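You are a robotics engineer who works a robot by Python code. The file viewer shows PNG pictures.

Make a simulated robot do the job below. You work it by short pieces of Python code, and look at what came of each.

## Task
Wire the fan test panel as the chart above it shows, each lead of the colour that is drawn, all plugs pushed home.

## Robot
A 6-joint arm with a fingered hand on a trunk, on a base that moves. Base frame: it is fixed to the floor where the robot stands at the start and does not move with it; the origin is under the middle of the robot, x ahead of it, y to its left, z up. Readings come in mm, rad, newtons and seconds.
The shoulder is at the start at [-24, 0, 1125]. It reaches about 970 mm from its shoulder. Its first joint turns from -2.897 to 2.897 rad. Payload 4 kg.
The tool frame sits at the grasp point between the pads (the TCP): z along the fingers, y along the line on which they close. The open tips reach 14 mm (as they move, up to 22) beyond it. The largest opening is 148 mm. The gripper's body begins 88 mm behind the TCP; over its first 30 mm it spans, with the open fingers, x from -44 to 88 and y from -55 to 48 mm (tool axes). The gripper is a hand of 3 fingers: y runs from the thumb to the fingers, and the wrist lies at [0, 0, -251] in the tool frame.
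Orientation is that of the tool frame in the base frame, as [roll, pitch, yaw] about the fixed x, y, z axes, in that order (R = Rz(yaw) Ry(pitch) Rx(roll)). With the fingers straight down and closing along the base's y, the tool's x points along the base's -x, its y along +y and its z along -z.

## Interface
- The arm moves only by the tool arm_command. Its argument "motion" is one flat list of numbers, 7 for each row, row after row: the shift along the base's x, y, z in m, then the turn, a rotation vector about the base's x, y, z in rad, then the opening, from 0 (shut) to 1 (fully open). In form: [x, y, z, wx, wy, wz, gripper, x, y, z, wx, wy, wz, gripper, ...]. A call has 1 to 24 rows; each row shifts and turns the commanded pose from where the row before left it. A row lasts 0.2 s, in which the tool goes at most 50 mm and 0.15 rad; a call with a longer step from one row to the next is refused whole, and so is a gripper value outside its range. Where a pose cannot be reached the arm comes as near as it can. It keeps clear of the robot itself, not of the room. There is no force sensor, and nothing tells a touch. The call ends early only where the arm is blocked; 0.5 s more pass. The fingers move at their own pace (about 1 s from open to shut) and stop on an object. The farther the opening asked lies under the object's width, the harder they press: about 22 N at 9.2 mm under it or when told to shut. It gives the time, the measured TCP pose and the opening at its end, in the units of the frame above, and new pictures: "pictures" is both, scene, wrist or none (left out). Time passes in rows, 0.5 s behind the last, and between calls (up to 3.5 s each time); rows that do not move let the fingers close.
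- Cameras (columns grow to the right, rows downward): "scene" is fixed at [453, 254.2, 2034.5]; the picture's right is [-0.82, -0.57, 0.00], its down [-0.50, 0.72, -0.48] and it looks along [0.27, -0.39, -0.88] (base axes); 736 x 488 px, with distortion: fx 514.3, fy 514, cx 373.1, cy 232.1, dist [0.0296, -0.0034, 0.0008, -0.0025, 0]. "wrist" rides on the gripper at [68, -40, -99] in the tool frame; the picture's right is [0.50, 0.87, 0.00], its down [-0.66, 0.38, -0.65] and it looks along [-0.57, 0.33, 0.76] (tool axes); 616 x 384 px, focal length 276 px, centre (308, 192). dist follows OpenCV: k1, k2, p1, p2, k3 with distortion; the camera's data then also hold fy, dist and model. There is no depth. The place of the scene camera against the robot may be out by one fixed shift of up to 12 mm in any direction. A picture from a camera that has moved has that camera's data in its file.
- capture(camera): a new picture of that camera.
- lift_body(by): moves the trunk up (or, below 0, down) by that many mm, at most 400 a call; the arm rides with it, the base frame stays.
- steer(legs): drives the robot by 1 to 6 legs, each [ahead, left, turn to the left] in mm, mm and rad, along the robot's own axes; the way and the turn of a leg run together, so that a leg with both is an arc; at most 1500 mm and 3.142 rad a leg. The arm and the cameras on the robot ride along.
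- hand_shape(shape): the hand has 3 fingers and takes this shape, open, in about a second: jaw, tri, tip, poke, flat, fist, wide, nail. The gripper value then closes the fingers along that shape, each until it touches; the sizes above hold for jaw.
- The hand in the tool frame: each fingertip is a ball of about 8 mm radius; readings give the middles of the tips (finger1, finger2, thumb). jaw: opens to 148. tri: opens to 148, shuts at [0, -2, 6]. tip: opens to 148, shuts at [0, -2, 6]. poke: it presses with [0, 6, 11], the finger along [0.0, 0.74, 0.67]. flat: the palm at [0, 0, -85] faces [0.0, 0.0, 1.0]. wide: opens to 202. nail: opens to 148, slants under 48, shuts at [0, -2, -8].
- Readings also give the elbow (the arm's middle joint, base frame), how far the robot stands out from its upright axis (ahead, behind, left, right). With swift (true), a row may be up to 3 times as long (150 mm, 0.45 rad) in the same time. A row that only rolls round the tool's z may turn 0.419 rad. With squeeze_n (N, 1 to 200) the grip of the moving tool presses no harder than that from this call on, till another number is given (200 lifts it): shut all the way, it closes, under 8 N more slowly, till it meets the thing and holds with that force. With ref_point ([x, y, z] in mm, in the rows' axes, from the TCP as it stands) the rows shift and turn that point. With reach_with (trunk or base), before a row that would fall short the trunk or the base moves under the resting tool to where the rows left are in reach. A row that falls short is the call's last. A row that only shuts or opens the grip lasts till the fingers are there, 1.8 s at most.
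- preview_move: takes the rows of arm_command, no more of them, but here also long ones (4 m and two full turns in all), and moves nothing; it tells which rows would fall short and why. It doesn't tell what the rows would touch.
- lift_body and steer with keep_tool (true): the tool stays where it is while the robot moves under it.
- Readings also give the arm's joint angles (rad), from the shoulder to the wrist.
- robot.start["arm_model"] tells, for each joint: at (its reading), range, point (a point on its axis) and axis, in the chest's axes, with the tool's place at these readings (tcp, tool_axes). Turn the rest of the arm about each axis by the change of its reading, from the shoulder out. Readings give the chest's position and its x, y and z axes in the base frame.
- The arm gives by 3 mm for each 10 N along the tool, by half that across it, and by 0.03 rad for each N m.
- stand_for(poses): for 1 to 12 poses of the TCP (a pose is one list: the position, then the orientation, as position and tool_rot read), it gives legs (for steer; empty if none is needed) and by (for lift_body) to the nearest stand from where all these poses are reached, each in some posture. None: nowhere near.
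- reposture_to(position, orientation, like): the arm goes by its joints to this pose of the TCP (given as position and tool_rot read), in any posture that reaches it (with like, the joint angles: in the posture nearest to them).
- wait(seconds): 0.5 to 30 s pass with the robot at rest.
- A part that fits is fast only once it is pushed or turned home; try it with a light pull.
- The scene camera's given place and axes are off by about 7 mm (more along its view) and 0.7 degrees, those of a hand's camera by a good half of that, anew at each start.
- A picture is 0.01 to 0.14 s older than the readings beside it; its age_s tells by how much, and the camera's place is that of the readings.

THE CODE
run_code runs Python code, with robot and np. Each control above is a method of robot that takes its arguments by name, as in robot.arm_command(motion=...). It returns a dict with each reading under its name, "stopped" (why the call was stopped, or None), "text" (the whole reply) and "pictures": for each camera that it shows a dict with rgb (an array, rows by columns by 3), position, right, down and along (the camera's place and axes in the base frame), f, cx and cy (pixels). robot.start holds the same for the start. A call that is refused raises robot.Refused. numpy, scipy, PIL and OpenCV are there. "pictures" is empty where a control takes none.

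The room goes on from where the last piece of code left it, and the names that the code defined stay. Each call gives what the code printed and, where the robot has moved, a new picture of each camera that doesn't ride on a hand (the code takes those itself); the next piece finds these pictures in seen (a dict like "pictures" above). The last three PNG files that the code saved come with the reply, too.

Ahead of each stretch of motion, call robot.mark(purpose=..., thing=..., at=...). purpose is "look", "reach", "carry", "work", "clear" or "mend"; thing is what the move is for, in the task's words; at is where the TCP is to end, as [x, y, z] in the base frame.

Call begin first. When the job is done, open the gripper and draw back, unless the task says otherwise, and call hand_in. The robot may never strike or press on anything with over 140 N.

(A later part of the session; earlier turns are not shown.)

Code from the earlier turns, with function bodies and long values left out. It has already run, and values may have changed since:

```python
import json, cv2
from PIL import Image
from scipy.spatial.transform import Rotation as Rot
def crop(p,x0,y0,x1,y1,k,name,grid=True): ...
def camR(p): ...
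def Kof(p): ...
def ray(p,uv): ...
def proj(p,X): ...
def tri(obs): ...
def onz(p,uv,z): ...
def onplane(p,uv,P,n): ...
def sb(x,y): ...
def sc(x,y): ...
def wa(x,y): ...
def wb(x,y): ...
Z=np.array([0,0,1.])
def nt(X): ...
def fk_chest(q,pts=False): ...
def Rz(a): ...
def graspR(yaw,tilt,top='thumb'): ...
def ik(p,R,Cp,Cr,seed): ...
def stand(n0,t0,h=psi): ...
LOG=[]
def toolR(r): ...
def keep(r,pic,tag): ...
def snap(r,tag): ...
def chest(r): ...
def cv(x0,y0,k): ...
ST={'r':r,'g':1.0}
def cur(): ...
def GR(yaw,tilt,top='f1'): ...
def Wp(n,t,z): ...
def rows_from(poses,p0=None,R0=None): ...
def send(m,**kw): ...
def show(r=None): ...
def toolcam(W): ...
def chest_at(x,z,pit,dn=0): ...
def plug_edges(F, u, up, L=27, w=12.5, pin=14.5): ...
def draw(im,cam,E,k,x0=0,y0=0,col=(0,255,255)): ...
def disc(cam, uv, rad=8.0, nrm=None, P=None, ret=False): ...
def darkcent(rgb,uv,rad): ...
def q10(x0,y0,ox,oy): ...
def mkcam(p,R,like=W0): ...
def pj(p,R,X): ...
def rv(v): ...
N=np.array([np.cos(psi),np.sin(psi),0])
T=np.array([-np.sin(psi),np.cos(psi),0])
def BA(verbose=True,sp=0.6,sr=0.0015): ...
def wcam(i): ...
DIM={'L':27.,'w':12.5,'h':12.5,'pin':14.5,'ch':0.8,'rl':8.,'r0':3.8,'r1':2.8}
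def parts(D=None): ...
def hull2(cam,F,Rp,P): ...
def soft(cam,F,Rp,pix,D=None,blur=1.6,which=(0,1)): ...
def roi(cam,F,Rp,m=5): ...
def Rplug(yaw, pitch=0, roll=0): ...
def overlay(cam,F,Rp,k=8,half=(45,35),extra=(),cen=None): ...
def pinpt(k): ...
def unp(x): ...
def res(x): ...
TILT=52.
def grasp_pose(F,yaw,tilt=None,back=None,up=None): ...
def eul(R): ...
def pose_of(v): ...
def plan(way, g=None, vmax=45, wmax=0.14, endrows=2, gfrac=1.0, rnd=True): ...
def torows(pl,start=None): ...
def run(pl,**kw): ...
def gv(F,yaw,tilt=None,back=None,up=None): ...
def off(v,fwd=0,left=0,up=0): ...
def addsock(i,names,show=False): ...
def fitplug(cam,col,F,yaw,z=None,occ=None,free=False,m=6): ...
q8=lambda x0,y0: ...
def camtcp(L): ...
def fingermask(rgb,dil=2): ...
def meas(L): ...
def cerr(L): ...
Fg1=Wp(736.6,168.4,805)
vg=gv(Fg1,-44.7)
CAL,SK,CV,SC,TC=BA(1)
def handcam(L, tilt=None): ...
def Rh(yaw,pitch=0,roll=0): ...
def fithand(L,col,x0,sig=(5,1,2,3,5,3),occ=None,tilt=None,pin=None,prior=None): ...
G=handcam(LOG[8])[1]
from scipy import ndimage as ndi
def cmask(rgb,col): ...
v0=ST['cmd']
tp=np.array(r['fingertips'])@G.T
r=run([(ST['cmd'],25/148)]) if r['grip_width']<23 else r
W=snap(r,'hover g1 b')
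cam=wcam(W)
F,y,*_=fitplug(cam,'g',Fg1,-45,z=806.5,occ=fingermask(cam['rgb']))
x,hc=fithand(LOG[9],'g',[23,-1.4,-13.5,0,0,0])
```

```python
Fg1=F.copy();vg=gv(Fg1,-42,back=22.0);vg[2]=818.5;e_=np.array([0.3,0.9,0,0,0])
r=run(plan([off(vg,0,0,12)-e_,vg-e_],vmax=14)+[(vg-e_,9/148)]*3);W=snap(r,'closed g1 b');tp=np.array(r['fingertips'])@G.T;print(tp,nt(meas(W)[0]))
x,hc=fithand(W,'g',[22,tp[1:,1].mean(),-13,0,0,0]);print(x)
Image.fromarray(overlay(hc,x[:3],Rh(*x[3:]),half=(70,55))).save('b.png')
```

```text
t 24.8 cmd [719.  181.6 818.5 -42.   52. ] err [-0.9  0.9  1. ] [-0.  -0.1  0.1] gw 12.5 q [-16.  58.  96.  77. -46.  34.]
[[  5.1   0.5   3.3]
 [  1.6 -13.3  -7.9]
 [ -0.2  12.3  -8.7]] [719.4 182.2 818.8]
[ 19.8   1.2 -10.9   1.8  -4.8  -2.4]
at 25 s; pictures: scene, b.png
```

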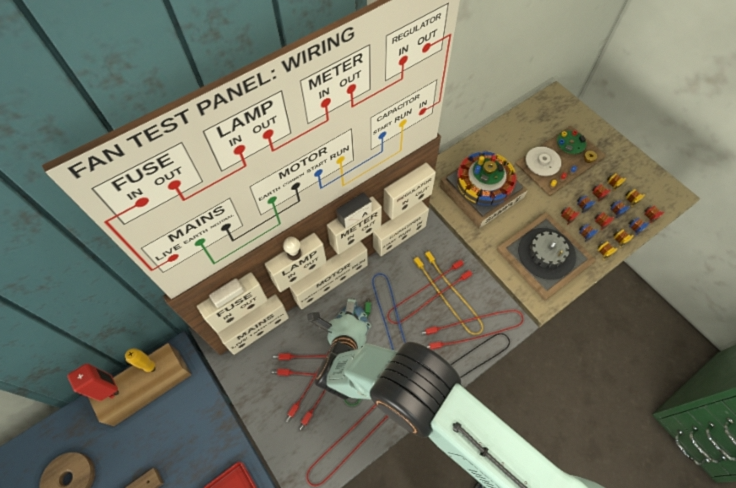

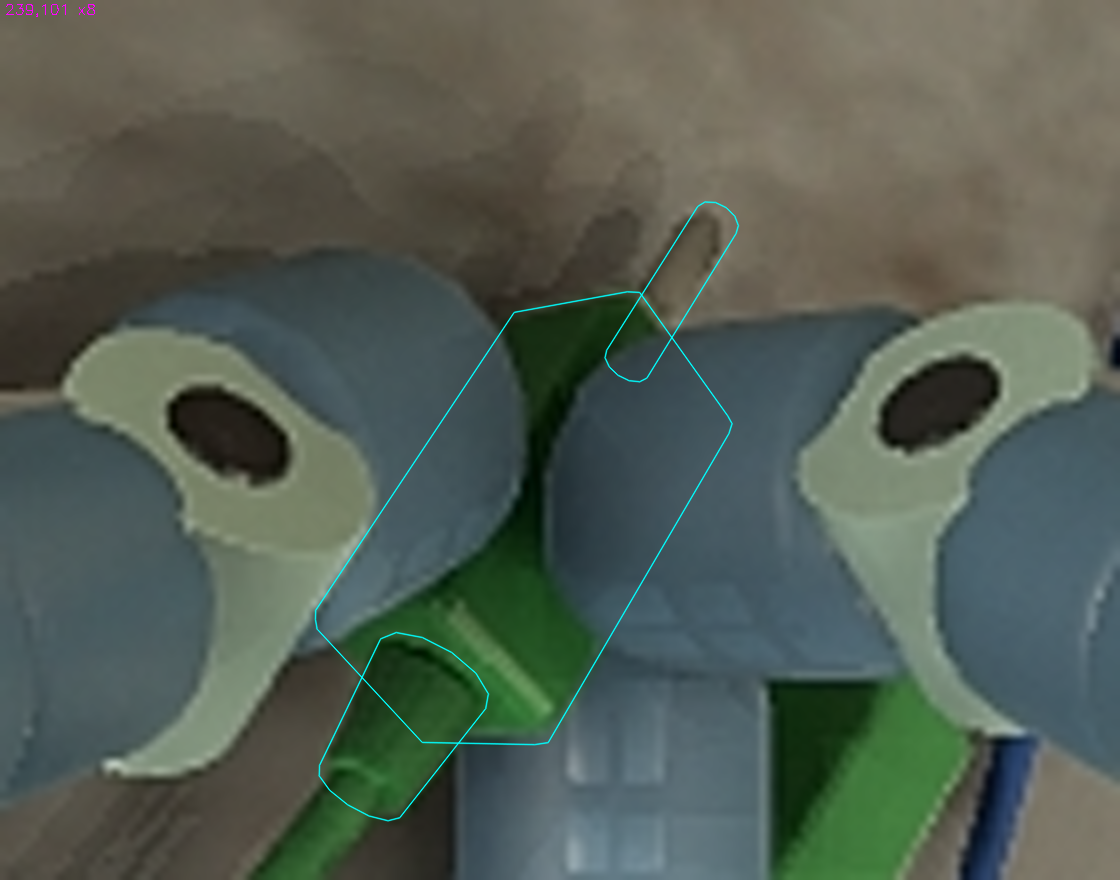

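```python
robot.mark(purpose='carry',thing='green lead, first plug to MAINS EARTH',at=[float(x) for x in SK['EARTH']-N*23+Z*12])
v0=ST['cmd'];g=9/148
r=run([(off(v0,0,0,4),g),(off(v0,0,0,10),g),(off(v0,-1,1,18),g)]);W=snap(r,'lift g1 b');tp=np.array(r['fingertips'])@G.T;print(tp)
x,hc=fithand(W,'g',[21,tp[1:,1].mean(),-12,0,0,0]);print(x)
Image.fromarray(overlay(hc,x[:3],Rh(*x[3:]),half=(70,55),cen=(310,160))).save('b.png')
```

```text
t 25.8 cmd [718.9 183.  836.5 -42.   52. ] err [-1.2 -0.3 -0.2] [-0.  -0.1  0.1] gw 12.4 q [-16.  56.  97.  78. -45.  32.]
[[  5.1   0.5   3.3]
 [ -0.  -12.   -8.8]
 [ -0.2  12.3  -8.7]]
[ 19.5   1.4 -10.5   1.3  -3.   -0.5]
at 26 s; pictures: scene, b.png
```

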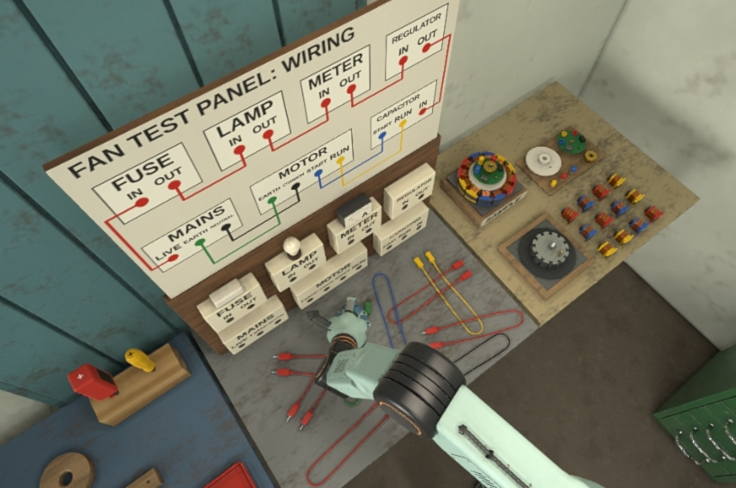

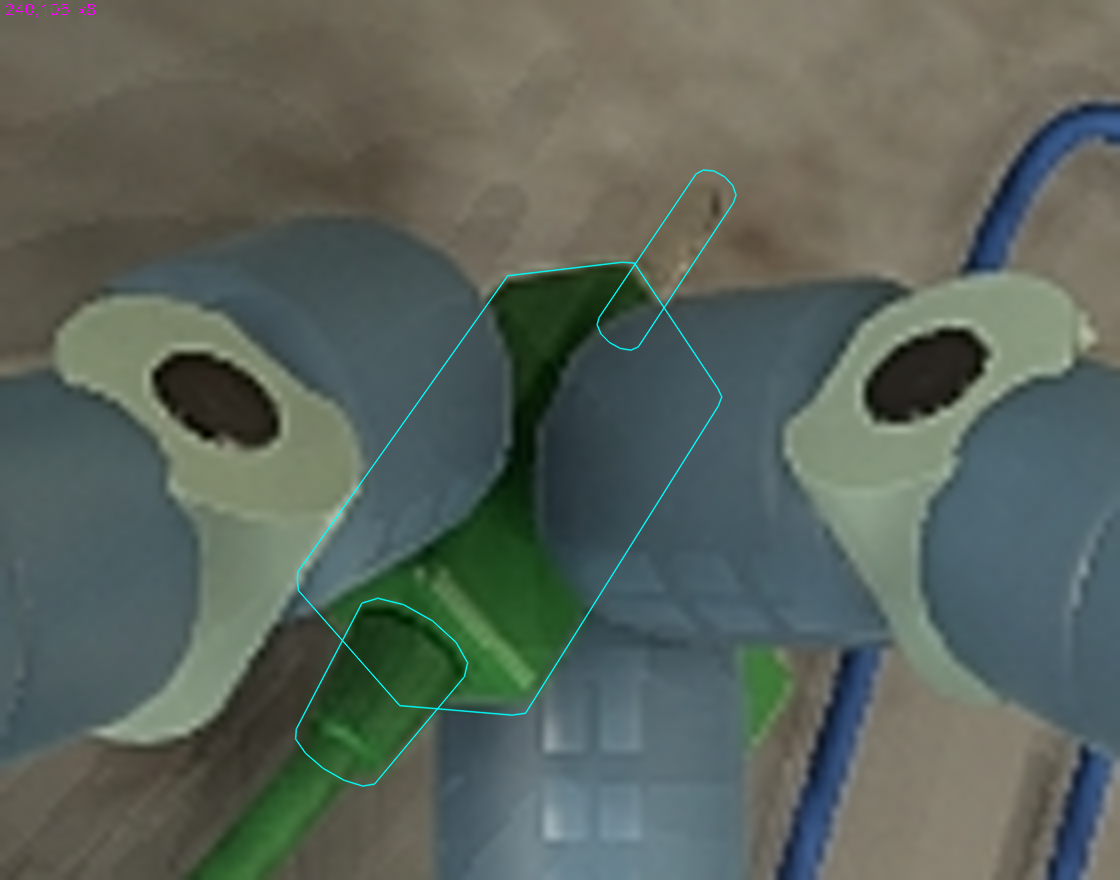

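```python
sk=nt(SK['EARTH']);vp=np.array([sk[0]-34.5-15,sk[1]-0.5,sk[2]+12,0,TILT])
r=run(plan([[705,205,875,-35,TILT],[695,360,885,-3,TILT],vp],vmax=32));W=snap(r,'pre EARTH');tp=np.array(r['fingertips'])@G.T;print(tp)
x,hc=fithand(W,'g',[21,tp[1:,1].mean(),-12,0,0,0]);print(x)
Image.fromarray(overlay(hc,x[:3],Rh(*x[3:]),half=(70,60),cen=(325,140))).save('b.png');crop(W,0,0,616,384,2,'a.png')
```

```text
t 28.0 cmd [734.  395.8 880.    0.   52. ] err [-0.5  0.3  1.4] [-0.2  0.2 -0.2] gw 12.8 q [-26.  50.  99.  47. -33.  34.]
[[  5.1   0.5   3.3]
 [  1.1 -12.8  -8.8]
 [ -0.2  12.3  -8.7]]
[ 19.9   1.3 -10.5   0.9  -2.2  -0.8]
at 28 s; pictures: scene, b.png, a.png
```

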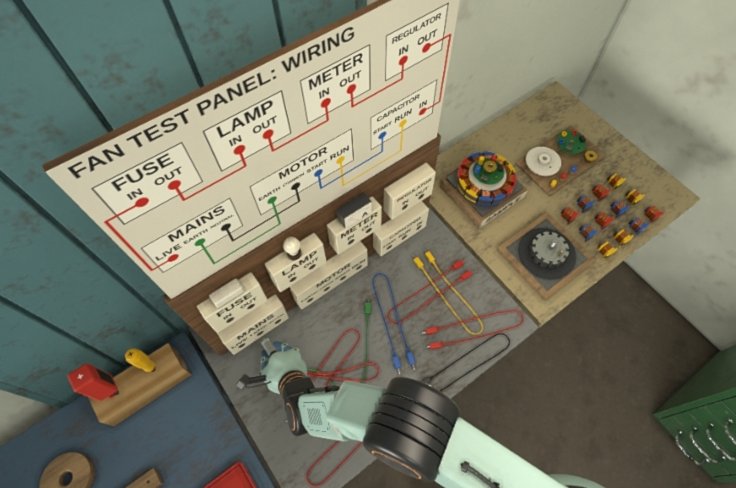

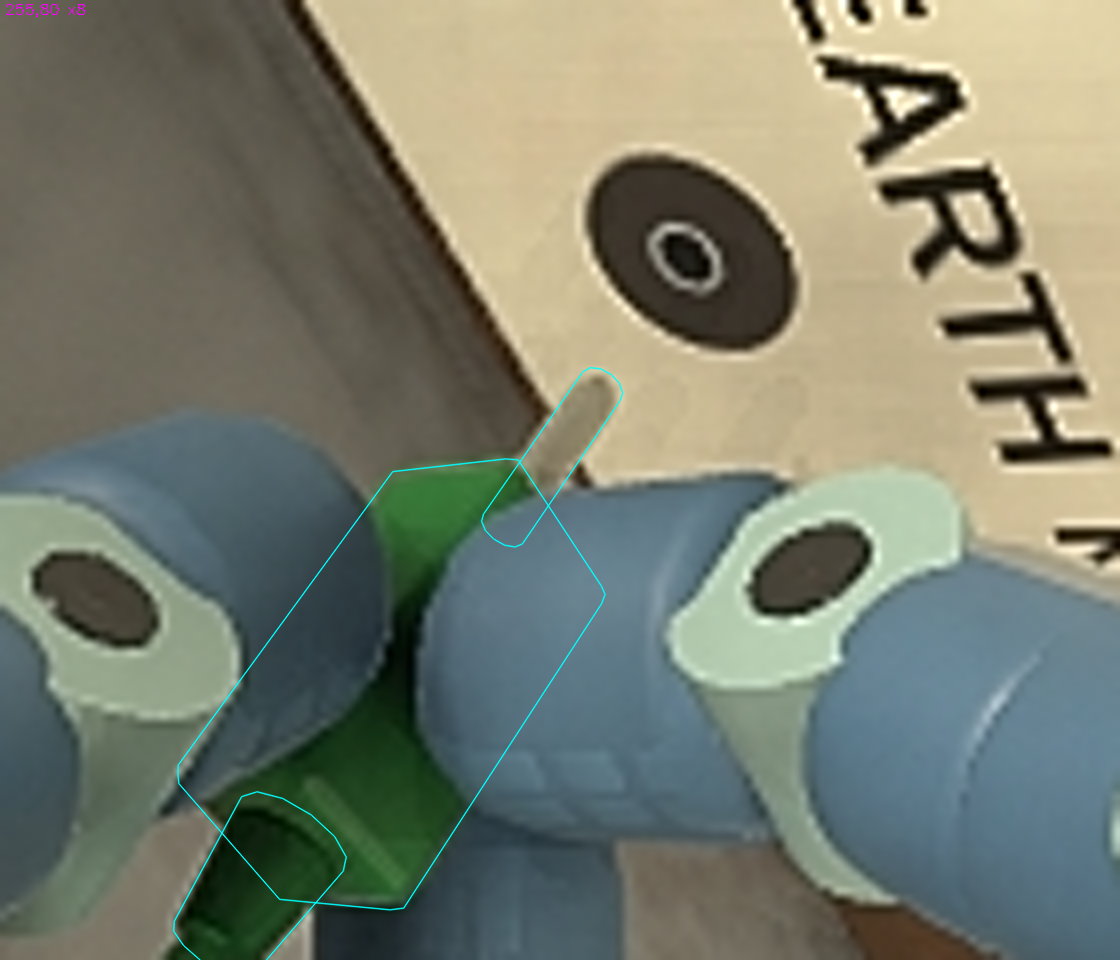

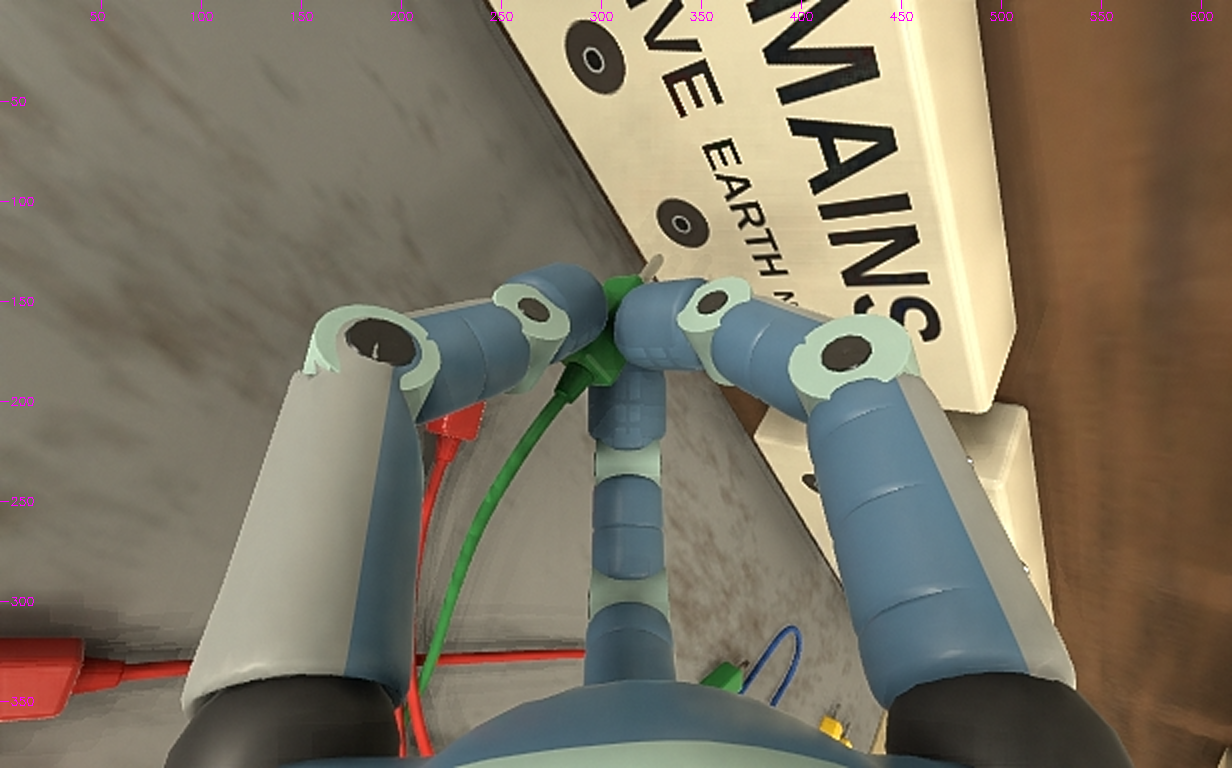

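```python
i=len(LOG)-1;print(i);addsock(i,['LIVE','EARTH'])
CAL,SK,CV,SC,TC=BA(1)
def avgsnap(L,n=4):
    a=[L['rgb'].astype(np.float32)]+[robot.capture(camera='wrist')['pictures']['wrist']['rgb'].astype(np.float32) for _ in range(n-1)]
    print('frame diff',np.abs(a[1]-a[0]).mean());return np.mean(a,0)
av=avgsnap(LOG[i])
def enh(a,x0,y0,x1,y1,k,lo,hi):
    g=a[y0:y1,x0:x1].mean(2);g=cv2.resize(g,None,fx=k,fy=k,interpolation=cv2.INTER_CUBIC);return np.clip((g-lo)/(hi-lo)*255,0,255).astype(np.uint8)
Image.fromarray(enh(av,290,80,390,160,10,160,215)).save('a.png')
b=av[110:215,270:350];b=(np.clip(b/170,0,1)**0.7*255).astype(np.uint8);Image.fromarray(cv2.resize(b,None,fx=11,fy=11,interpolation=cv2.INTER_CUBIC)).save('b.png')
```

```text
14
LIVE res [ 1.2 -1.3] rad 8.51
EARTH res [ 1.4 -0.4] rad 8.51
he [-2.2  2.4 -2.6  0.8  1.5  5.9] +- [0.3 0.6 0.9 1.3 1.4 2.1]
sc [-1.6  4.   1.4 -7.8  3.4 10.2] +- [2.9 3.4 2.4 2.4 2.7 2.9]
n 783.67 +- 0.62
yaw 0.1 +- 2.98
zl 868.22 +- 0.81
zu 1027.84 +- 0.83
zp 805.68 +- 0.99
t [444.2 396.1 348.3 258.5 210.6 162.8 115.   20.2 -27.7 -76.2 430.3 382.3 280.9 232.2 130.8  82.9 -19.5 -67.3] +- 
cost 23.146734942900828 228 [((4, 'g1'), array([-0.4,  2.2]))]
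frame diff 15.28778
at 29 s; pictures: a.png, b.png
```

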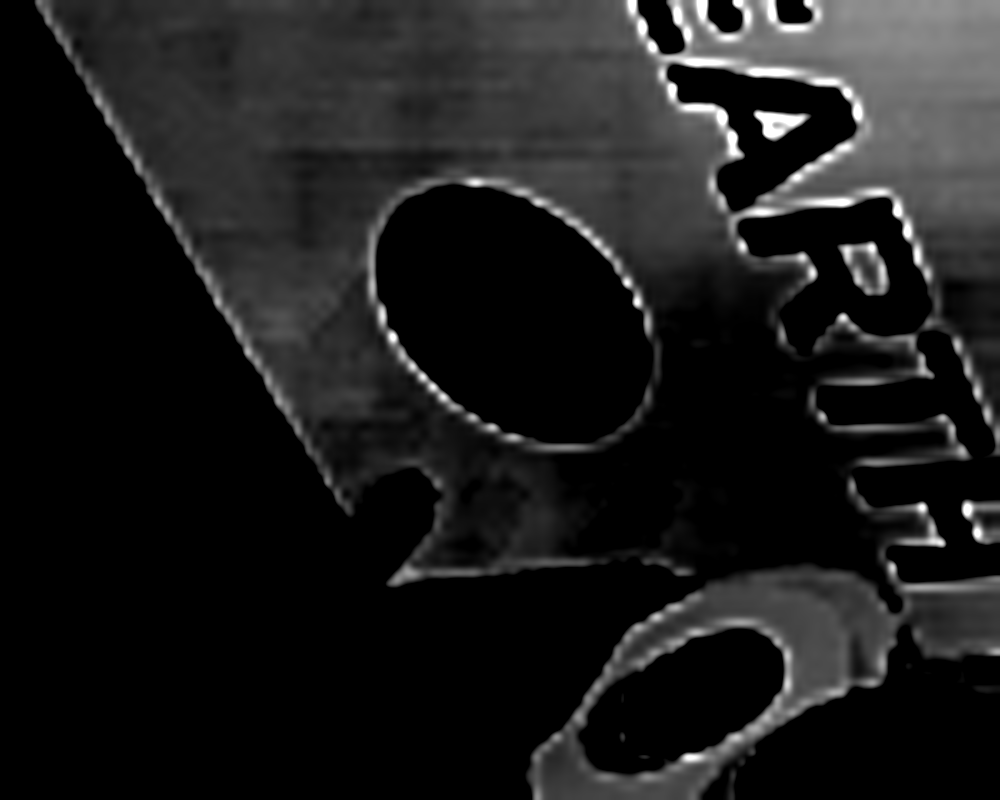

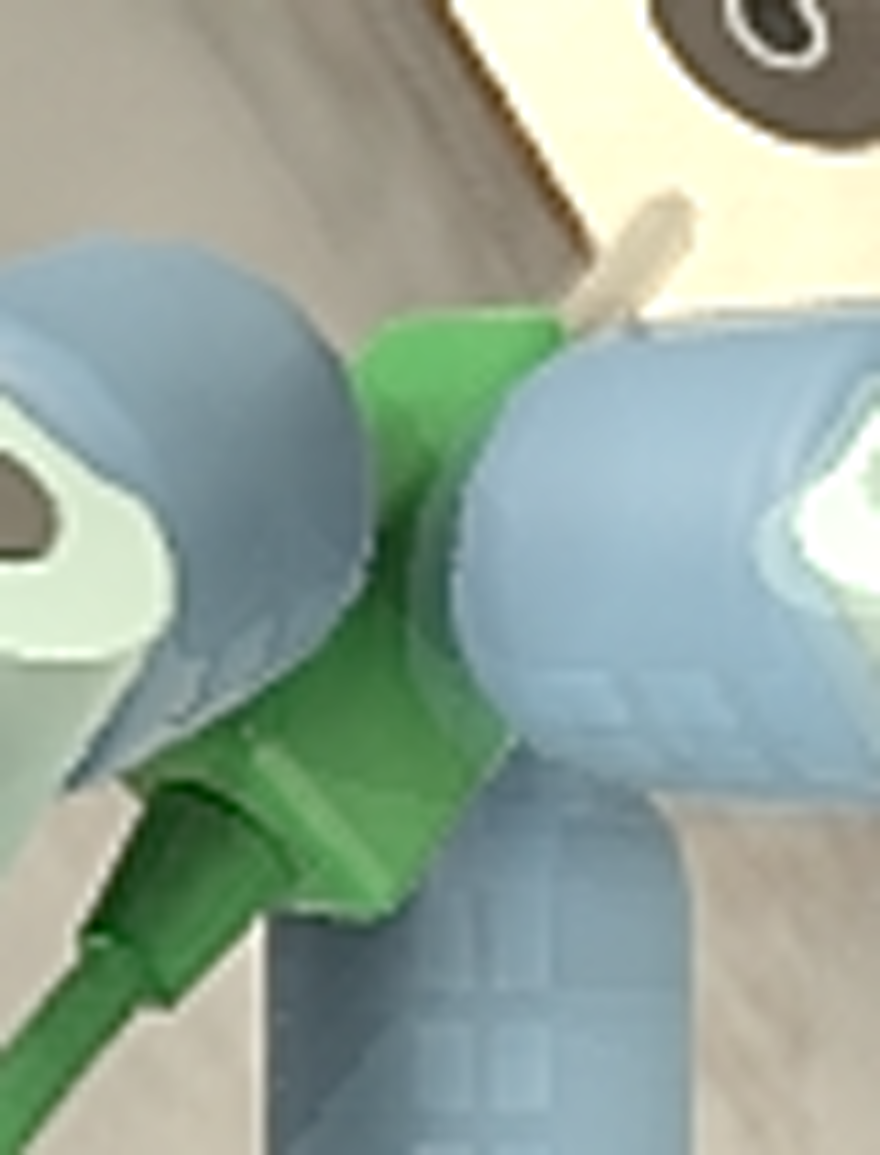

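```python
c1=robot.capture(camera='wrist');print(c1['text'],c1['taken']);c2=robot.capture(camera='wrist')
print(np.abs(c1['pictures']['wrist']['rgb'].astype(float)-c2['pictures']['wrist']['rgb']).mean(),c1['pictures']['wrist']['position'],LOG[14]['position'])
W=keep(ST['r'],c2['pictures']['wrist'],'pre EARTH 2')
x,hc=fithand(W,'g',[21,0,-12,0,0,0]);print(x)
Image.fromarray(overlay(hc,x[:3],Rh(*x[3:]),half=(70,60),cen=(325,145))).save('b.png');crop(W,0,0,616,384,2,'a.png')
```

```text
taken 
12.822420634920634 [795.8 213.6 974.9] [795.9 213.7 974.8]
[ 20.6   0.4 -11.    1.   -0.5  -0.4]
at 29 s; pictures: b.png, a.png
```

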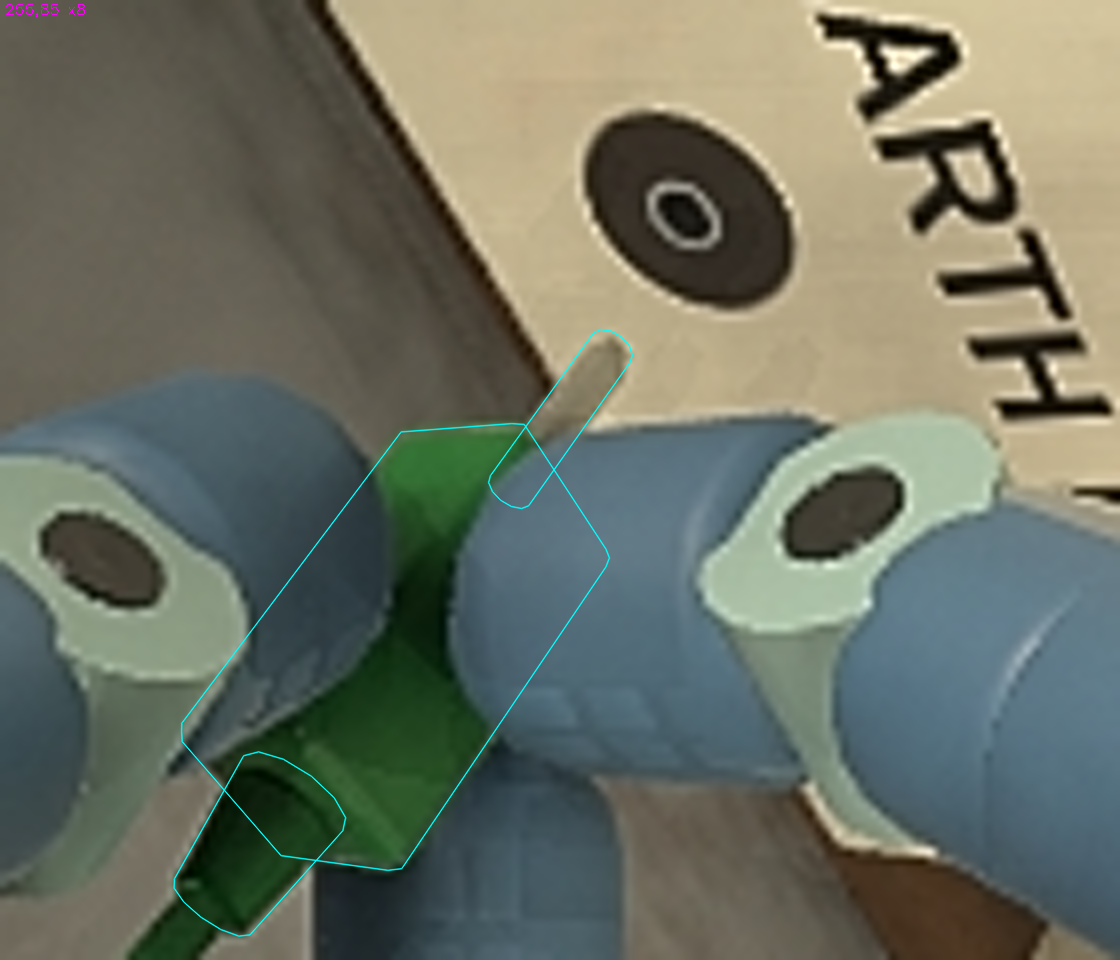

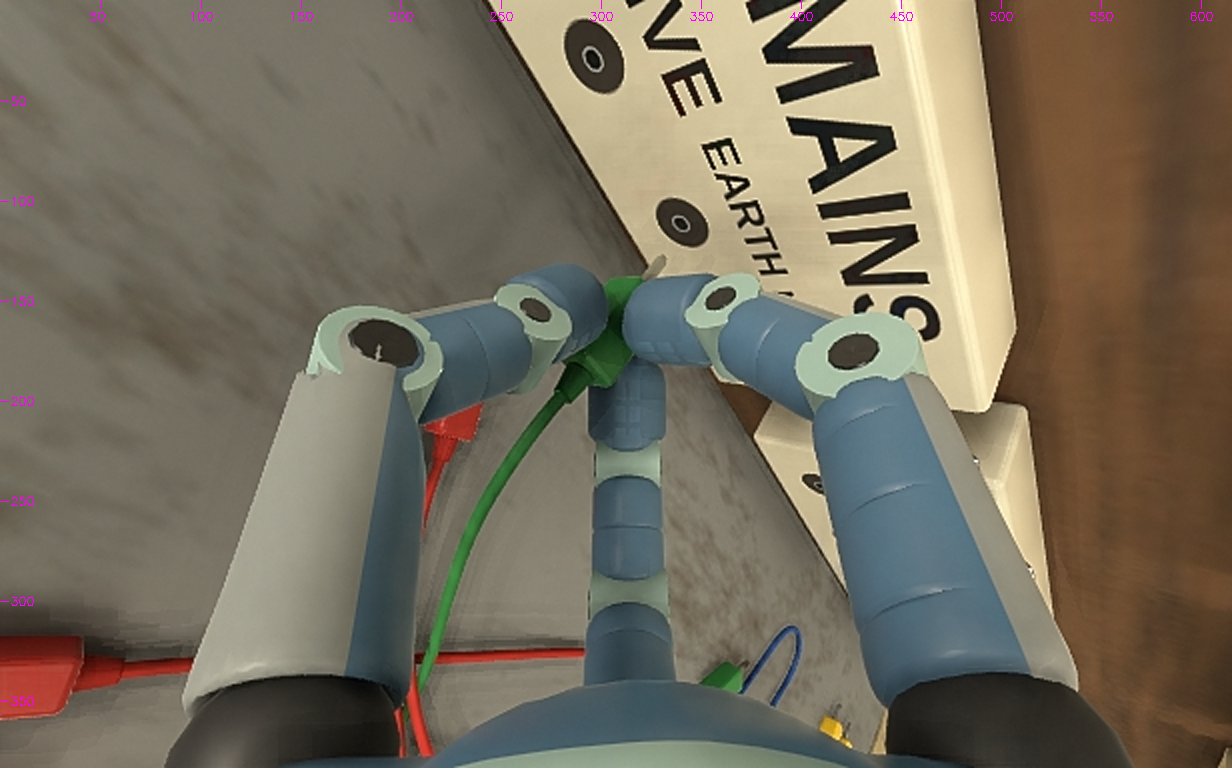

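```python
def sock_hand(L,name,cam=None):
    # socket centre and panel normal in the grasp frame, from this picture (depth from the disc's known radius, blended with the pose)
    cam=cam or wcam(L);uv=pj(cam['position'],cam['R'],SK[name]);u2,R_,im=disc(cam,uv,P=SK[name])
    X=onplane(cam,u2,SK[name],N);Xc=cam['R'].T@(X-cam['position']);hc,_=handcam(L)
    A=hc['R']@cam['R'].T
    return hc['position']+hc['R']@Xc,hc['position']+hc['R']@Xc*8.51/R_,A@np.array([N,T,Z]).T,R_,u2
def tip_of(x): return x[:3]+Rh(*x[3:])[:,0]*DIM['pin']
x,hc=fithand(W,'g',[21,0,-12,0,0,0],pin=np.array([331.2,127.3]));tipH=tip_of(x);print(x,tipH)
S1_,S2_,A,R_,u2=sock_hand(W,'EARTH');print(S1_,S2_,R_,np.degrees(Rot.from_matrix(A).as_rotvec()))
d=A.T@(S2_-tipH);print('to go n,t,z',d)
```

```text
[ 20.9   0.5 -10.9   2.6   1.7  -0.6] [ 34.9   1.1 -10.5]
[ 49.4   0.6 -13.6] [ 49.1   0.8 -13.3] 8.532917 [ 0.1 -0.1  0. ]
to go n,t,z [14.3 -0.3 -2.9]
at 29 s; pictures: none, as the robot has not moved
```

```python
robot.mark(purpose='work',thing='push green plug into MAINS EARTH',at=[float(x) for x in SK['EARTH']-N*21+Z*11.5])
v0=ST['cmd'];g=9/148
r=run([(v0+[7,0.2,-2.1,0,0],g),(v0+[11.7,0.2,-2.1,0,0],g)]);W=snap(r,'mouth EARTH');tp=np.array(r['fingertips'])@G.T;print(tp)
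x,hc=fithand(W,'g',[21,0,-12,0,0,0]);print(x,tip_of(x))
crop(W,295,95,365,165,14,'a.png');Image.fromarray(overlay(hc,x[:3],Rh(*x[3:]),half=(70,60),cen=(325,145))).save('b.png')
```

```text
t 29.6 cmd [745.7 396.  877.9   0.   52. ] err [ 1.3 -0.3  1.1] [-0.2  0.3 -0.2] gw 12.2 q [-25.  51.  97.  47. -32.  33.]
[[  7.6   0.2   5.4]
 [  1.1 -12.8  -8.8]
 [  1.2  11.7  -9.2]]
[ 20.9   0.6 -10.6   2.2   1.6   0.7] [ 34.9   1.2 -10.2]
at 30 s; pictures: scene, a.png, b.png
```

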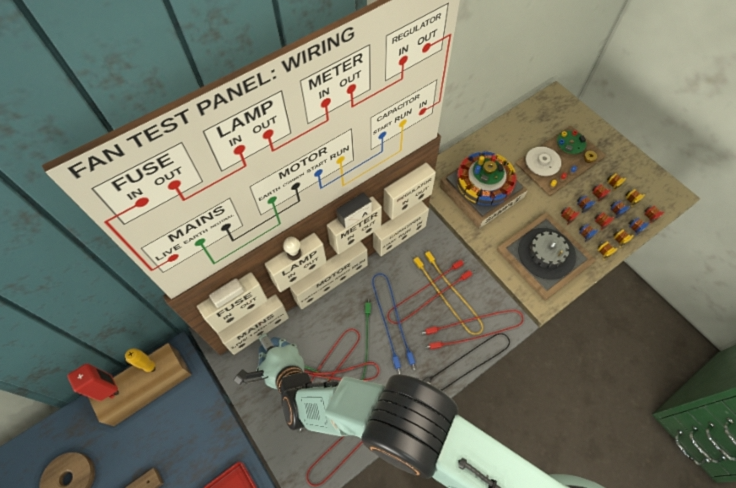

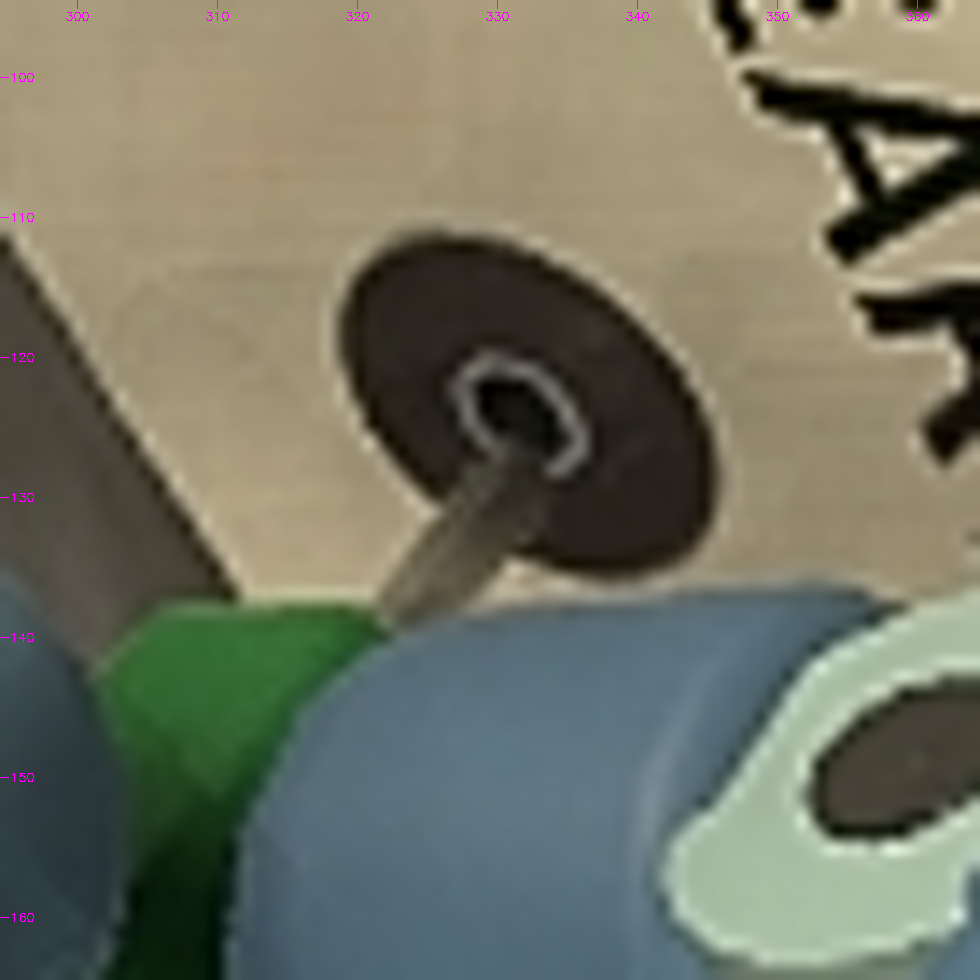

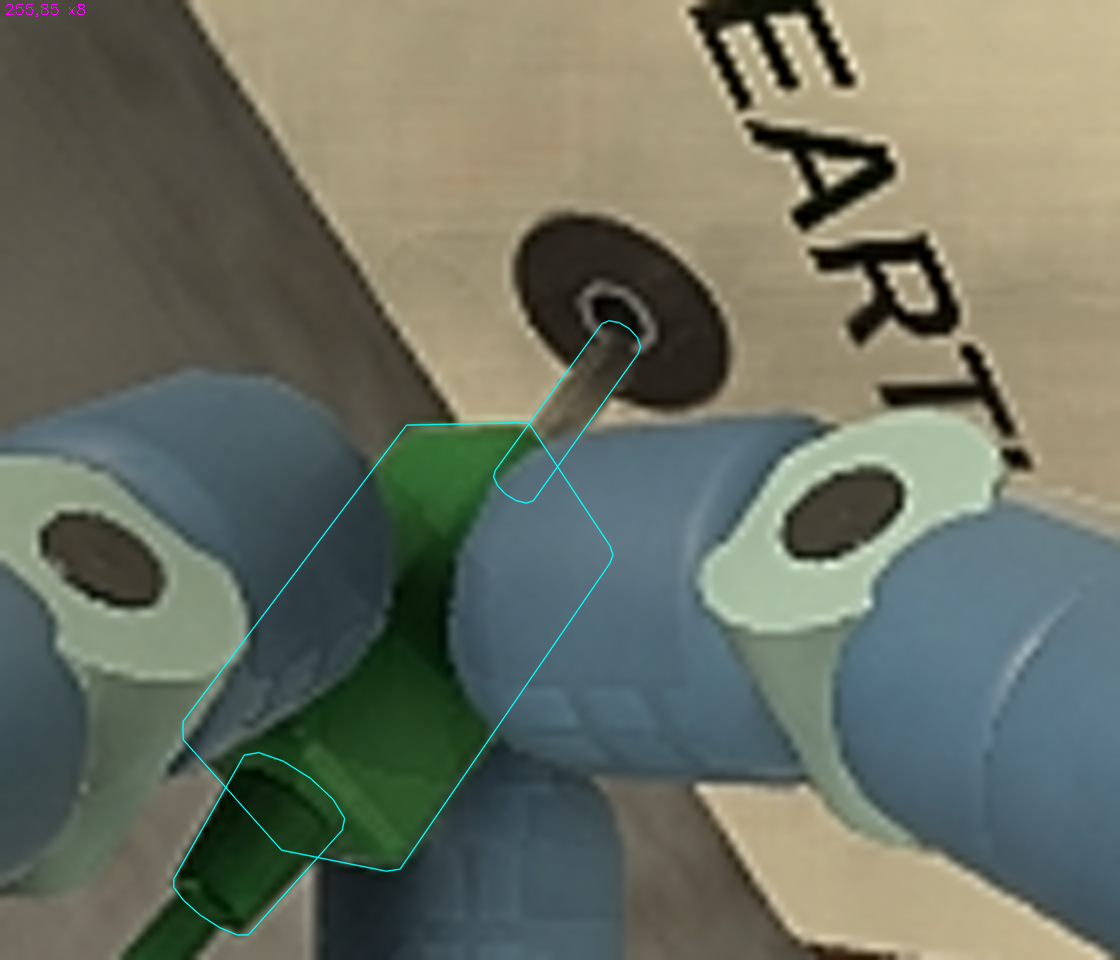

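```python
v0=ST['cmd']+[0,0.7,-0.6,0,0]
r=run([(v0,g),(v0+[3,0,0,0,0],g),(v0+[7,0,0,0,0],g)]);W=snap(r,'in EARTH');tp=np.array(r['fingertips'])@G.T;print(tp)
x,hc=fithand(W,'g',[21,0,-12,0,0,0]);print(x,tip_of(x))
crop(W,285,95,365,200,10,'a.png')
```

```text
t 33.4 cmd [752.7 396.7 877.3   0.   52. ] err [-0.8  0.5  1.6] [-0.1  0.2 -0.1] gw 12.3 q [-25.  52.  96.  48. -31.  32.]
[[  7.6   0.2   5.4]
 [  0.9 -14.1  -8.9]
 [  1.2  11.7  -9.2]]
[ 20.8   0.  -11.7   1.5   0.4   0.4] [ 34.8   0.4 -11.5]
at 34 s; pictures: scene, a.png
```

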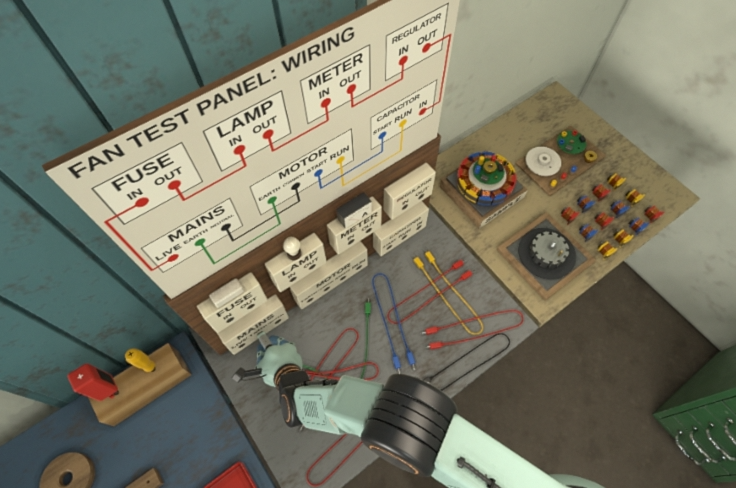

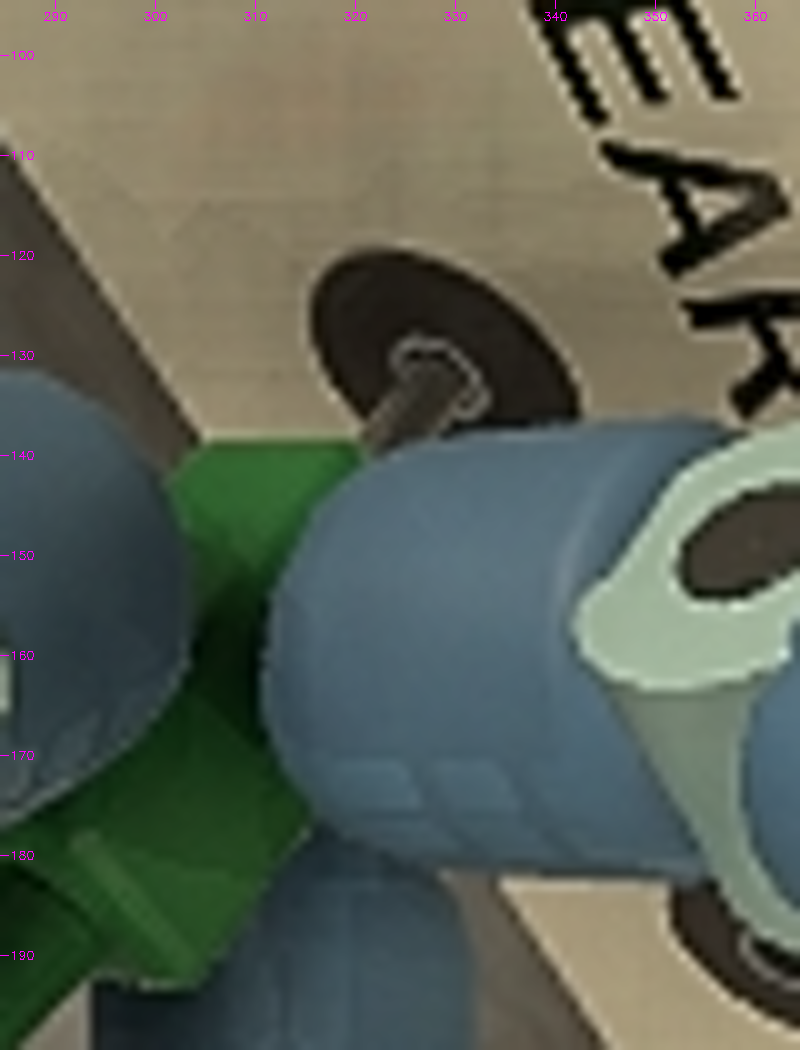

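```python
v0=ST['cmd']
r=run([(v0+[4,0,0,0,0],g),(v0+[8,0,0,0,0],g),(v0+[11,0,0,0,0],g),(v0+[13,0,0,0,0],g)]);W=snap(r,'home EARTH');tp=np.array(r['fingertips'])@G.T;print(tp)
x,hc=fithand(W,'g',[21,0,-12,0,0,0]);print(x,tip_of(x))
S1_,S2_,A,R_,u2=sock_hand(W,'LIVE');print(S1_,S2_,R_,'EARTH in hand',S1_+A@nt(SK['EARTH']-SK['LIVE']))
crop(W,275,105,365,210,10,'a.png');crop(W,0,0,616,384,2,'b.png')
```

```text
t 35.7 cmd [765.7 396.7 877.3   0.   52. ] err [-3.8  0.7  1.4] [-0.1  0.2 -0.2] gw 12.3 q [-25.  53.  93.  49. -30.  30.]
[[  3.3   0.6   1.6]
 [ -0.9 -11.   -9.1]
 [  0.3  11.3  -8.4]]
[ 16.4  -0.5 -11.4   2.4   6.5 -21.9] [30.3  0.1 -9.8]
[ 21.3  48.  -11.3] [ 21.2  48.1 -11.2] 8.517701 EARTH in hand [ 21.4  -0.1 -11.3]
at 36 s; pictures: scene, a.png, b.png
```

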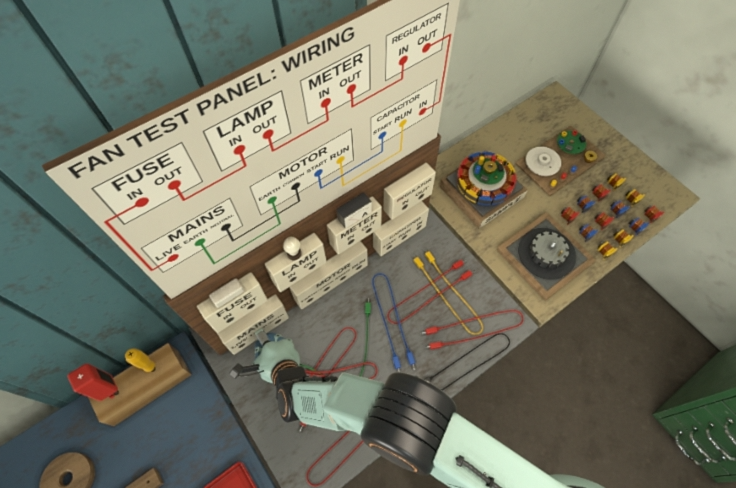

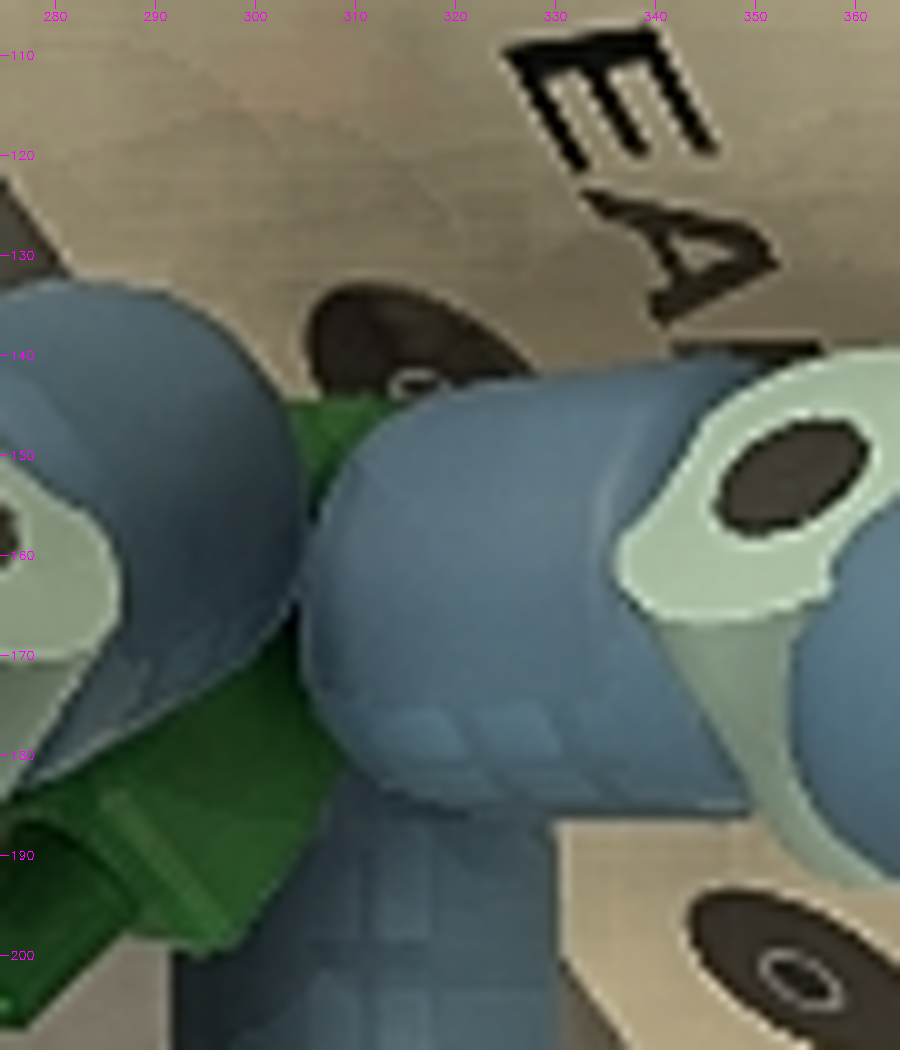

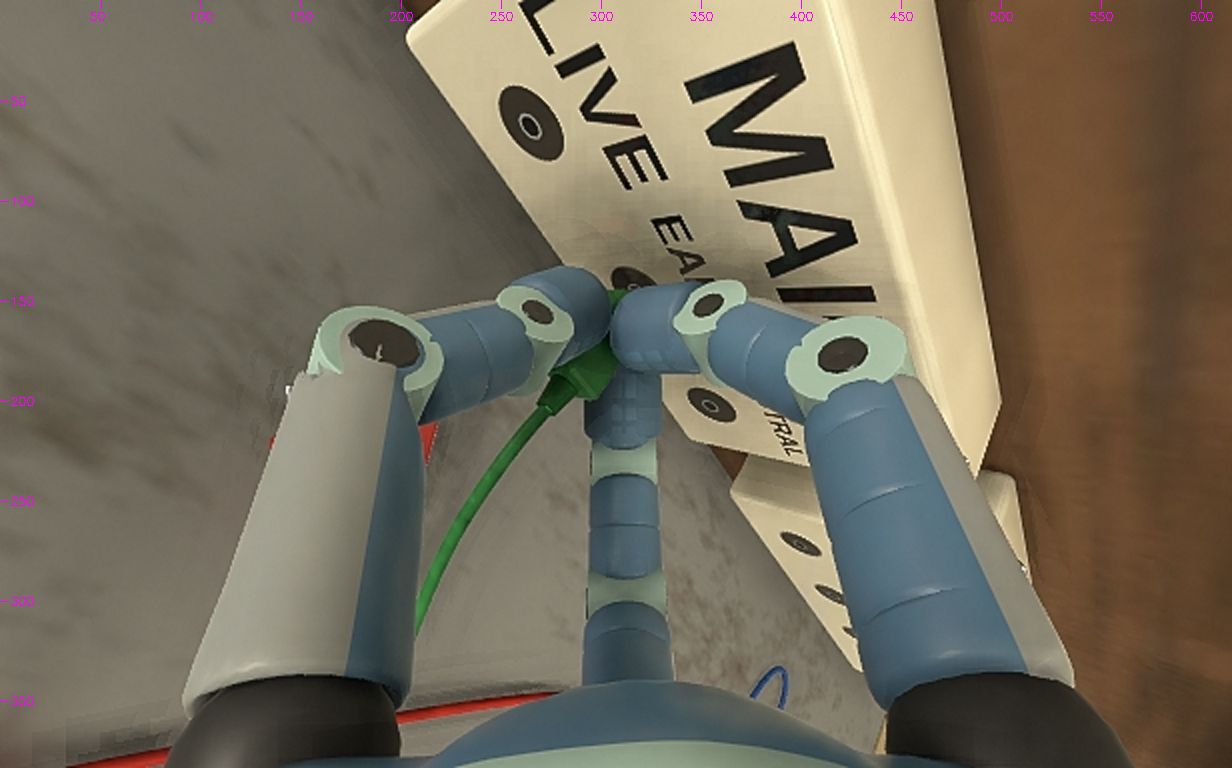

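```python
tcc=mkcam(*TC);c_,e=darkcent(W['rgb'],(354,152.5),12);X=onplane(tcc,c_,np.array([.5,-.866,0])*8.6,np.array([.5,-.866,0]));print('DIP in hand',G@X)
c_,e=darkcent(W['rgb'],(421,177),20);X=onplane(tcc,c_,np.array([.5,-.866,0])*10,np.array([.5,-.866,0]));print('PIP in hand',G@X)
robot.mark(purpose='mend',thing='green plug in MAINS EARTH (grip further back)',at=[float(x) for x in SK['EARTH']-N*28+Z*11.3])
v0=ST['cmd']
r=run([(v0+[-3.5,0,0,0,0],g),(v0+[-5,0,0,0,0],21/148),(v0+[-6,0,0,0,0],21/148),(v0+[-10.5,0,0,0,0],21/148),(v0+[-10.5,0,0,0,0],3.5/148),(v0+[-10.5,0,0,0,0],3.5/148),(v0+[-10.5,0,0,0,0],3.5/148)])
W=snap(r,'regrip EARTH');tp=np.array(r['fingertips'])@G.T;print(tp)
S1_,S2_,A,R_,u2=sock_hand(W,'LIVE');sh=S1_+A@nt(SK['EARTH']-SK['LIVE']);print('EARTH in hand',sh)
x,hc=fithand(W,'g',[22,sh[1],sh[2],0,0,0],sig=(5,.2,.2,1,1,2));print(x)
crop(W,275,105,365,210,10,'a.png');Image.fromarray(overlay(hc,x[:3],Rh(*x[3:]),half=(70,60),cen=(325,155),extra=[sh])).save('b.png')
```

```text
DIP in hand [ 6.9  8.6 24.4]
PIP in hand [-5.3 10.  56.6]
t 37.8 cmd [755.2 396.7 877.3   0.   52. ] err [ 0.2 -0.2  1.6] [-0.1 -0.1 -0.2] gw 13.7 q [-25.  52.  95.  48. -31.  32.]
[[  5.4   0.2   4. ]
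 [ -0.6 -11.4  -8.4]
 [  0.3  11.3  -8.4]]
EARTH in hand [ 26.6   0.8 -10.3]
[ 22.1   0.9 -10.3   3.1  -0.6  -0.9]
at 38 s; pictures: scene, a.png, b.png
```

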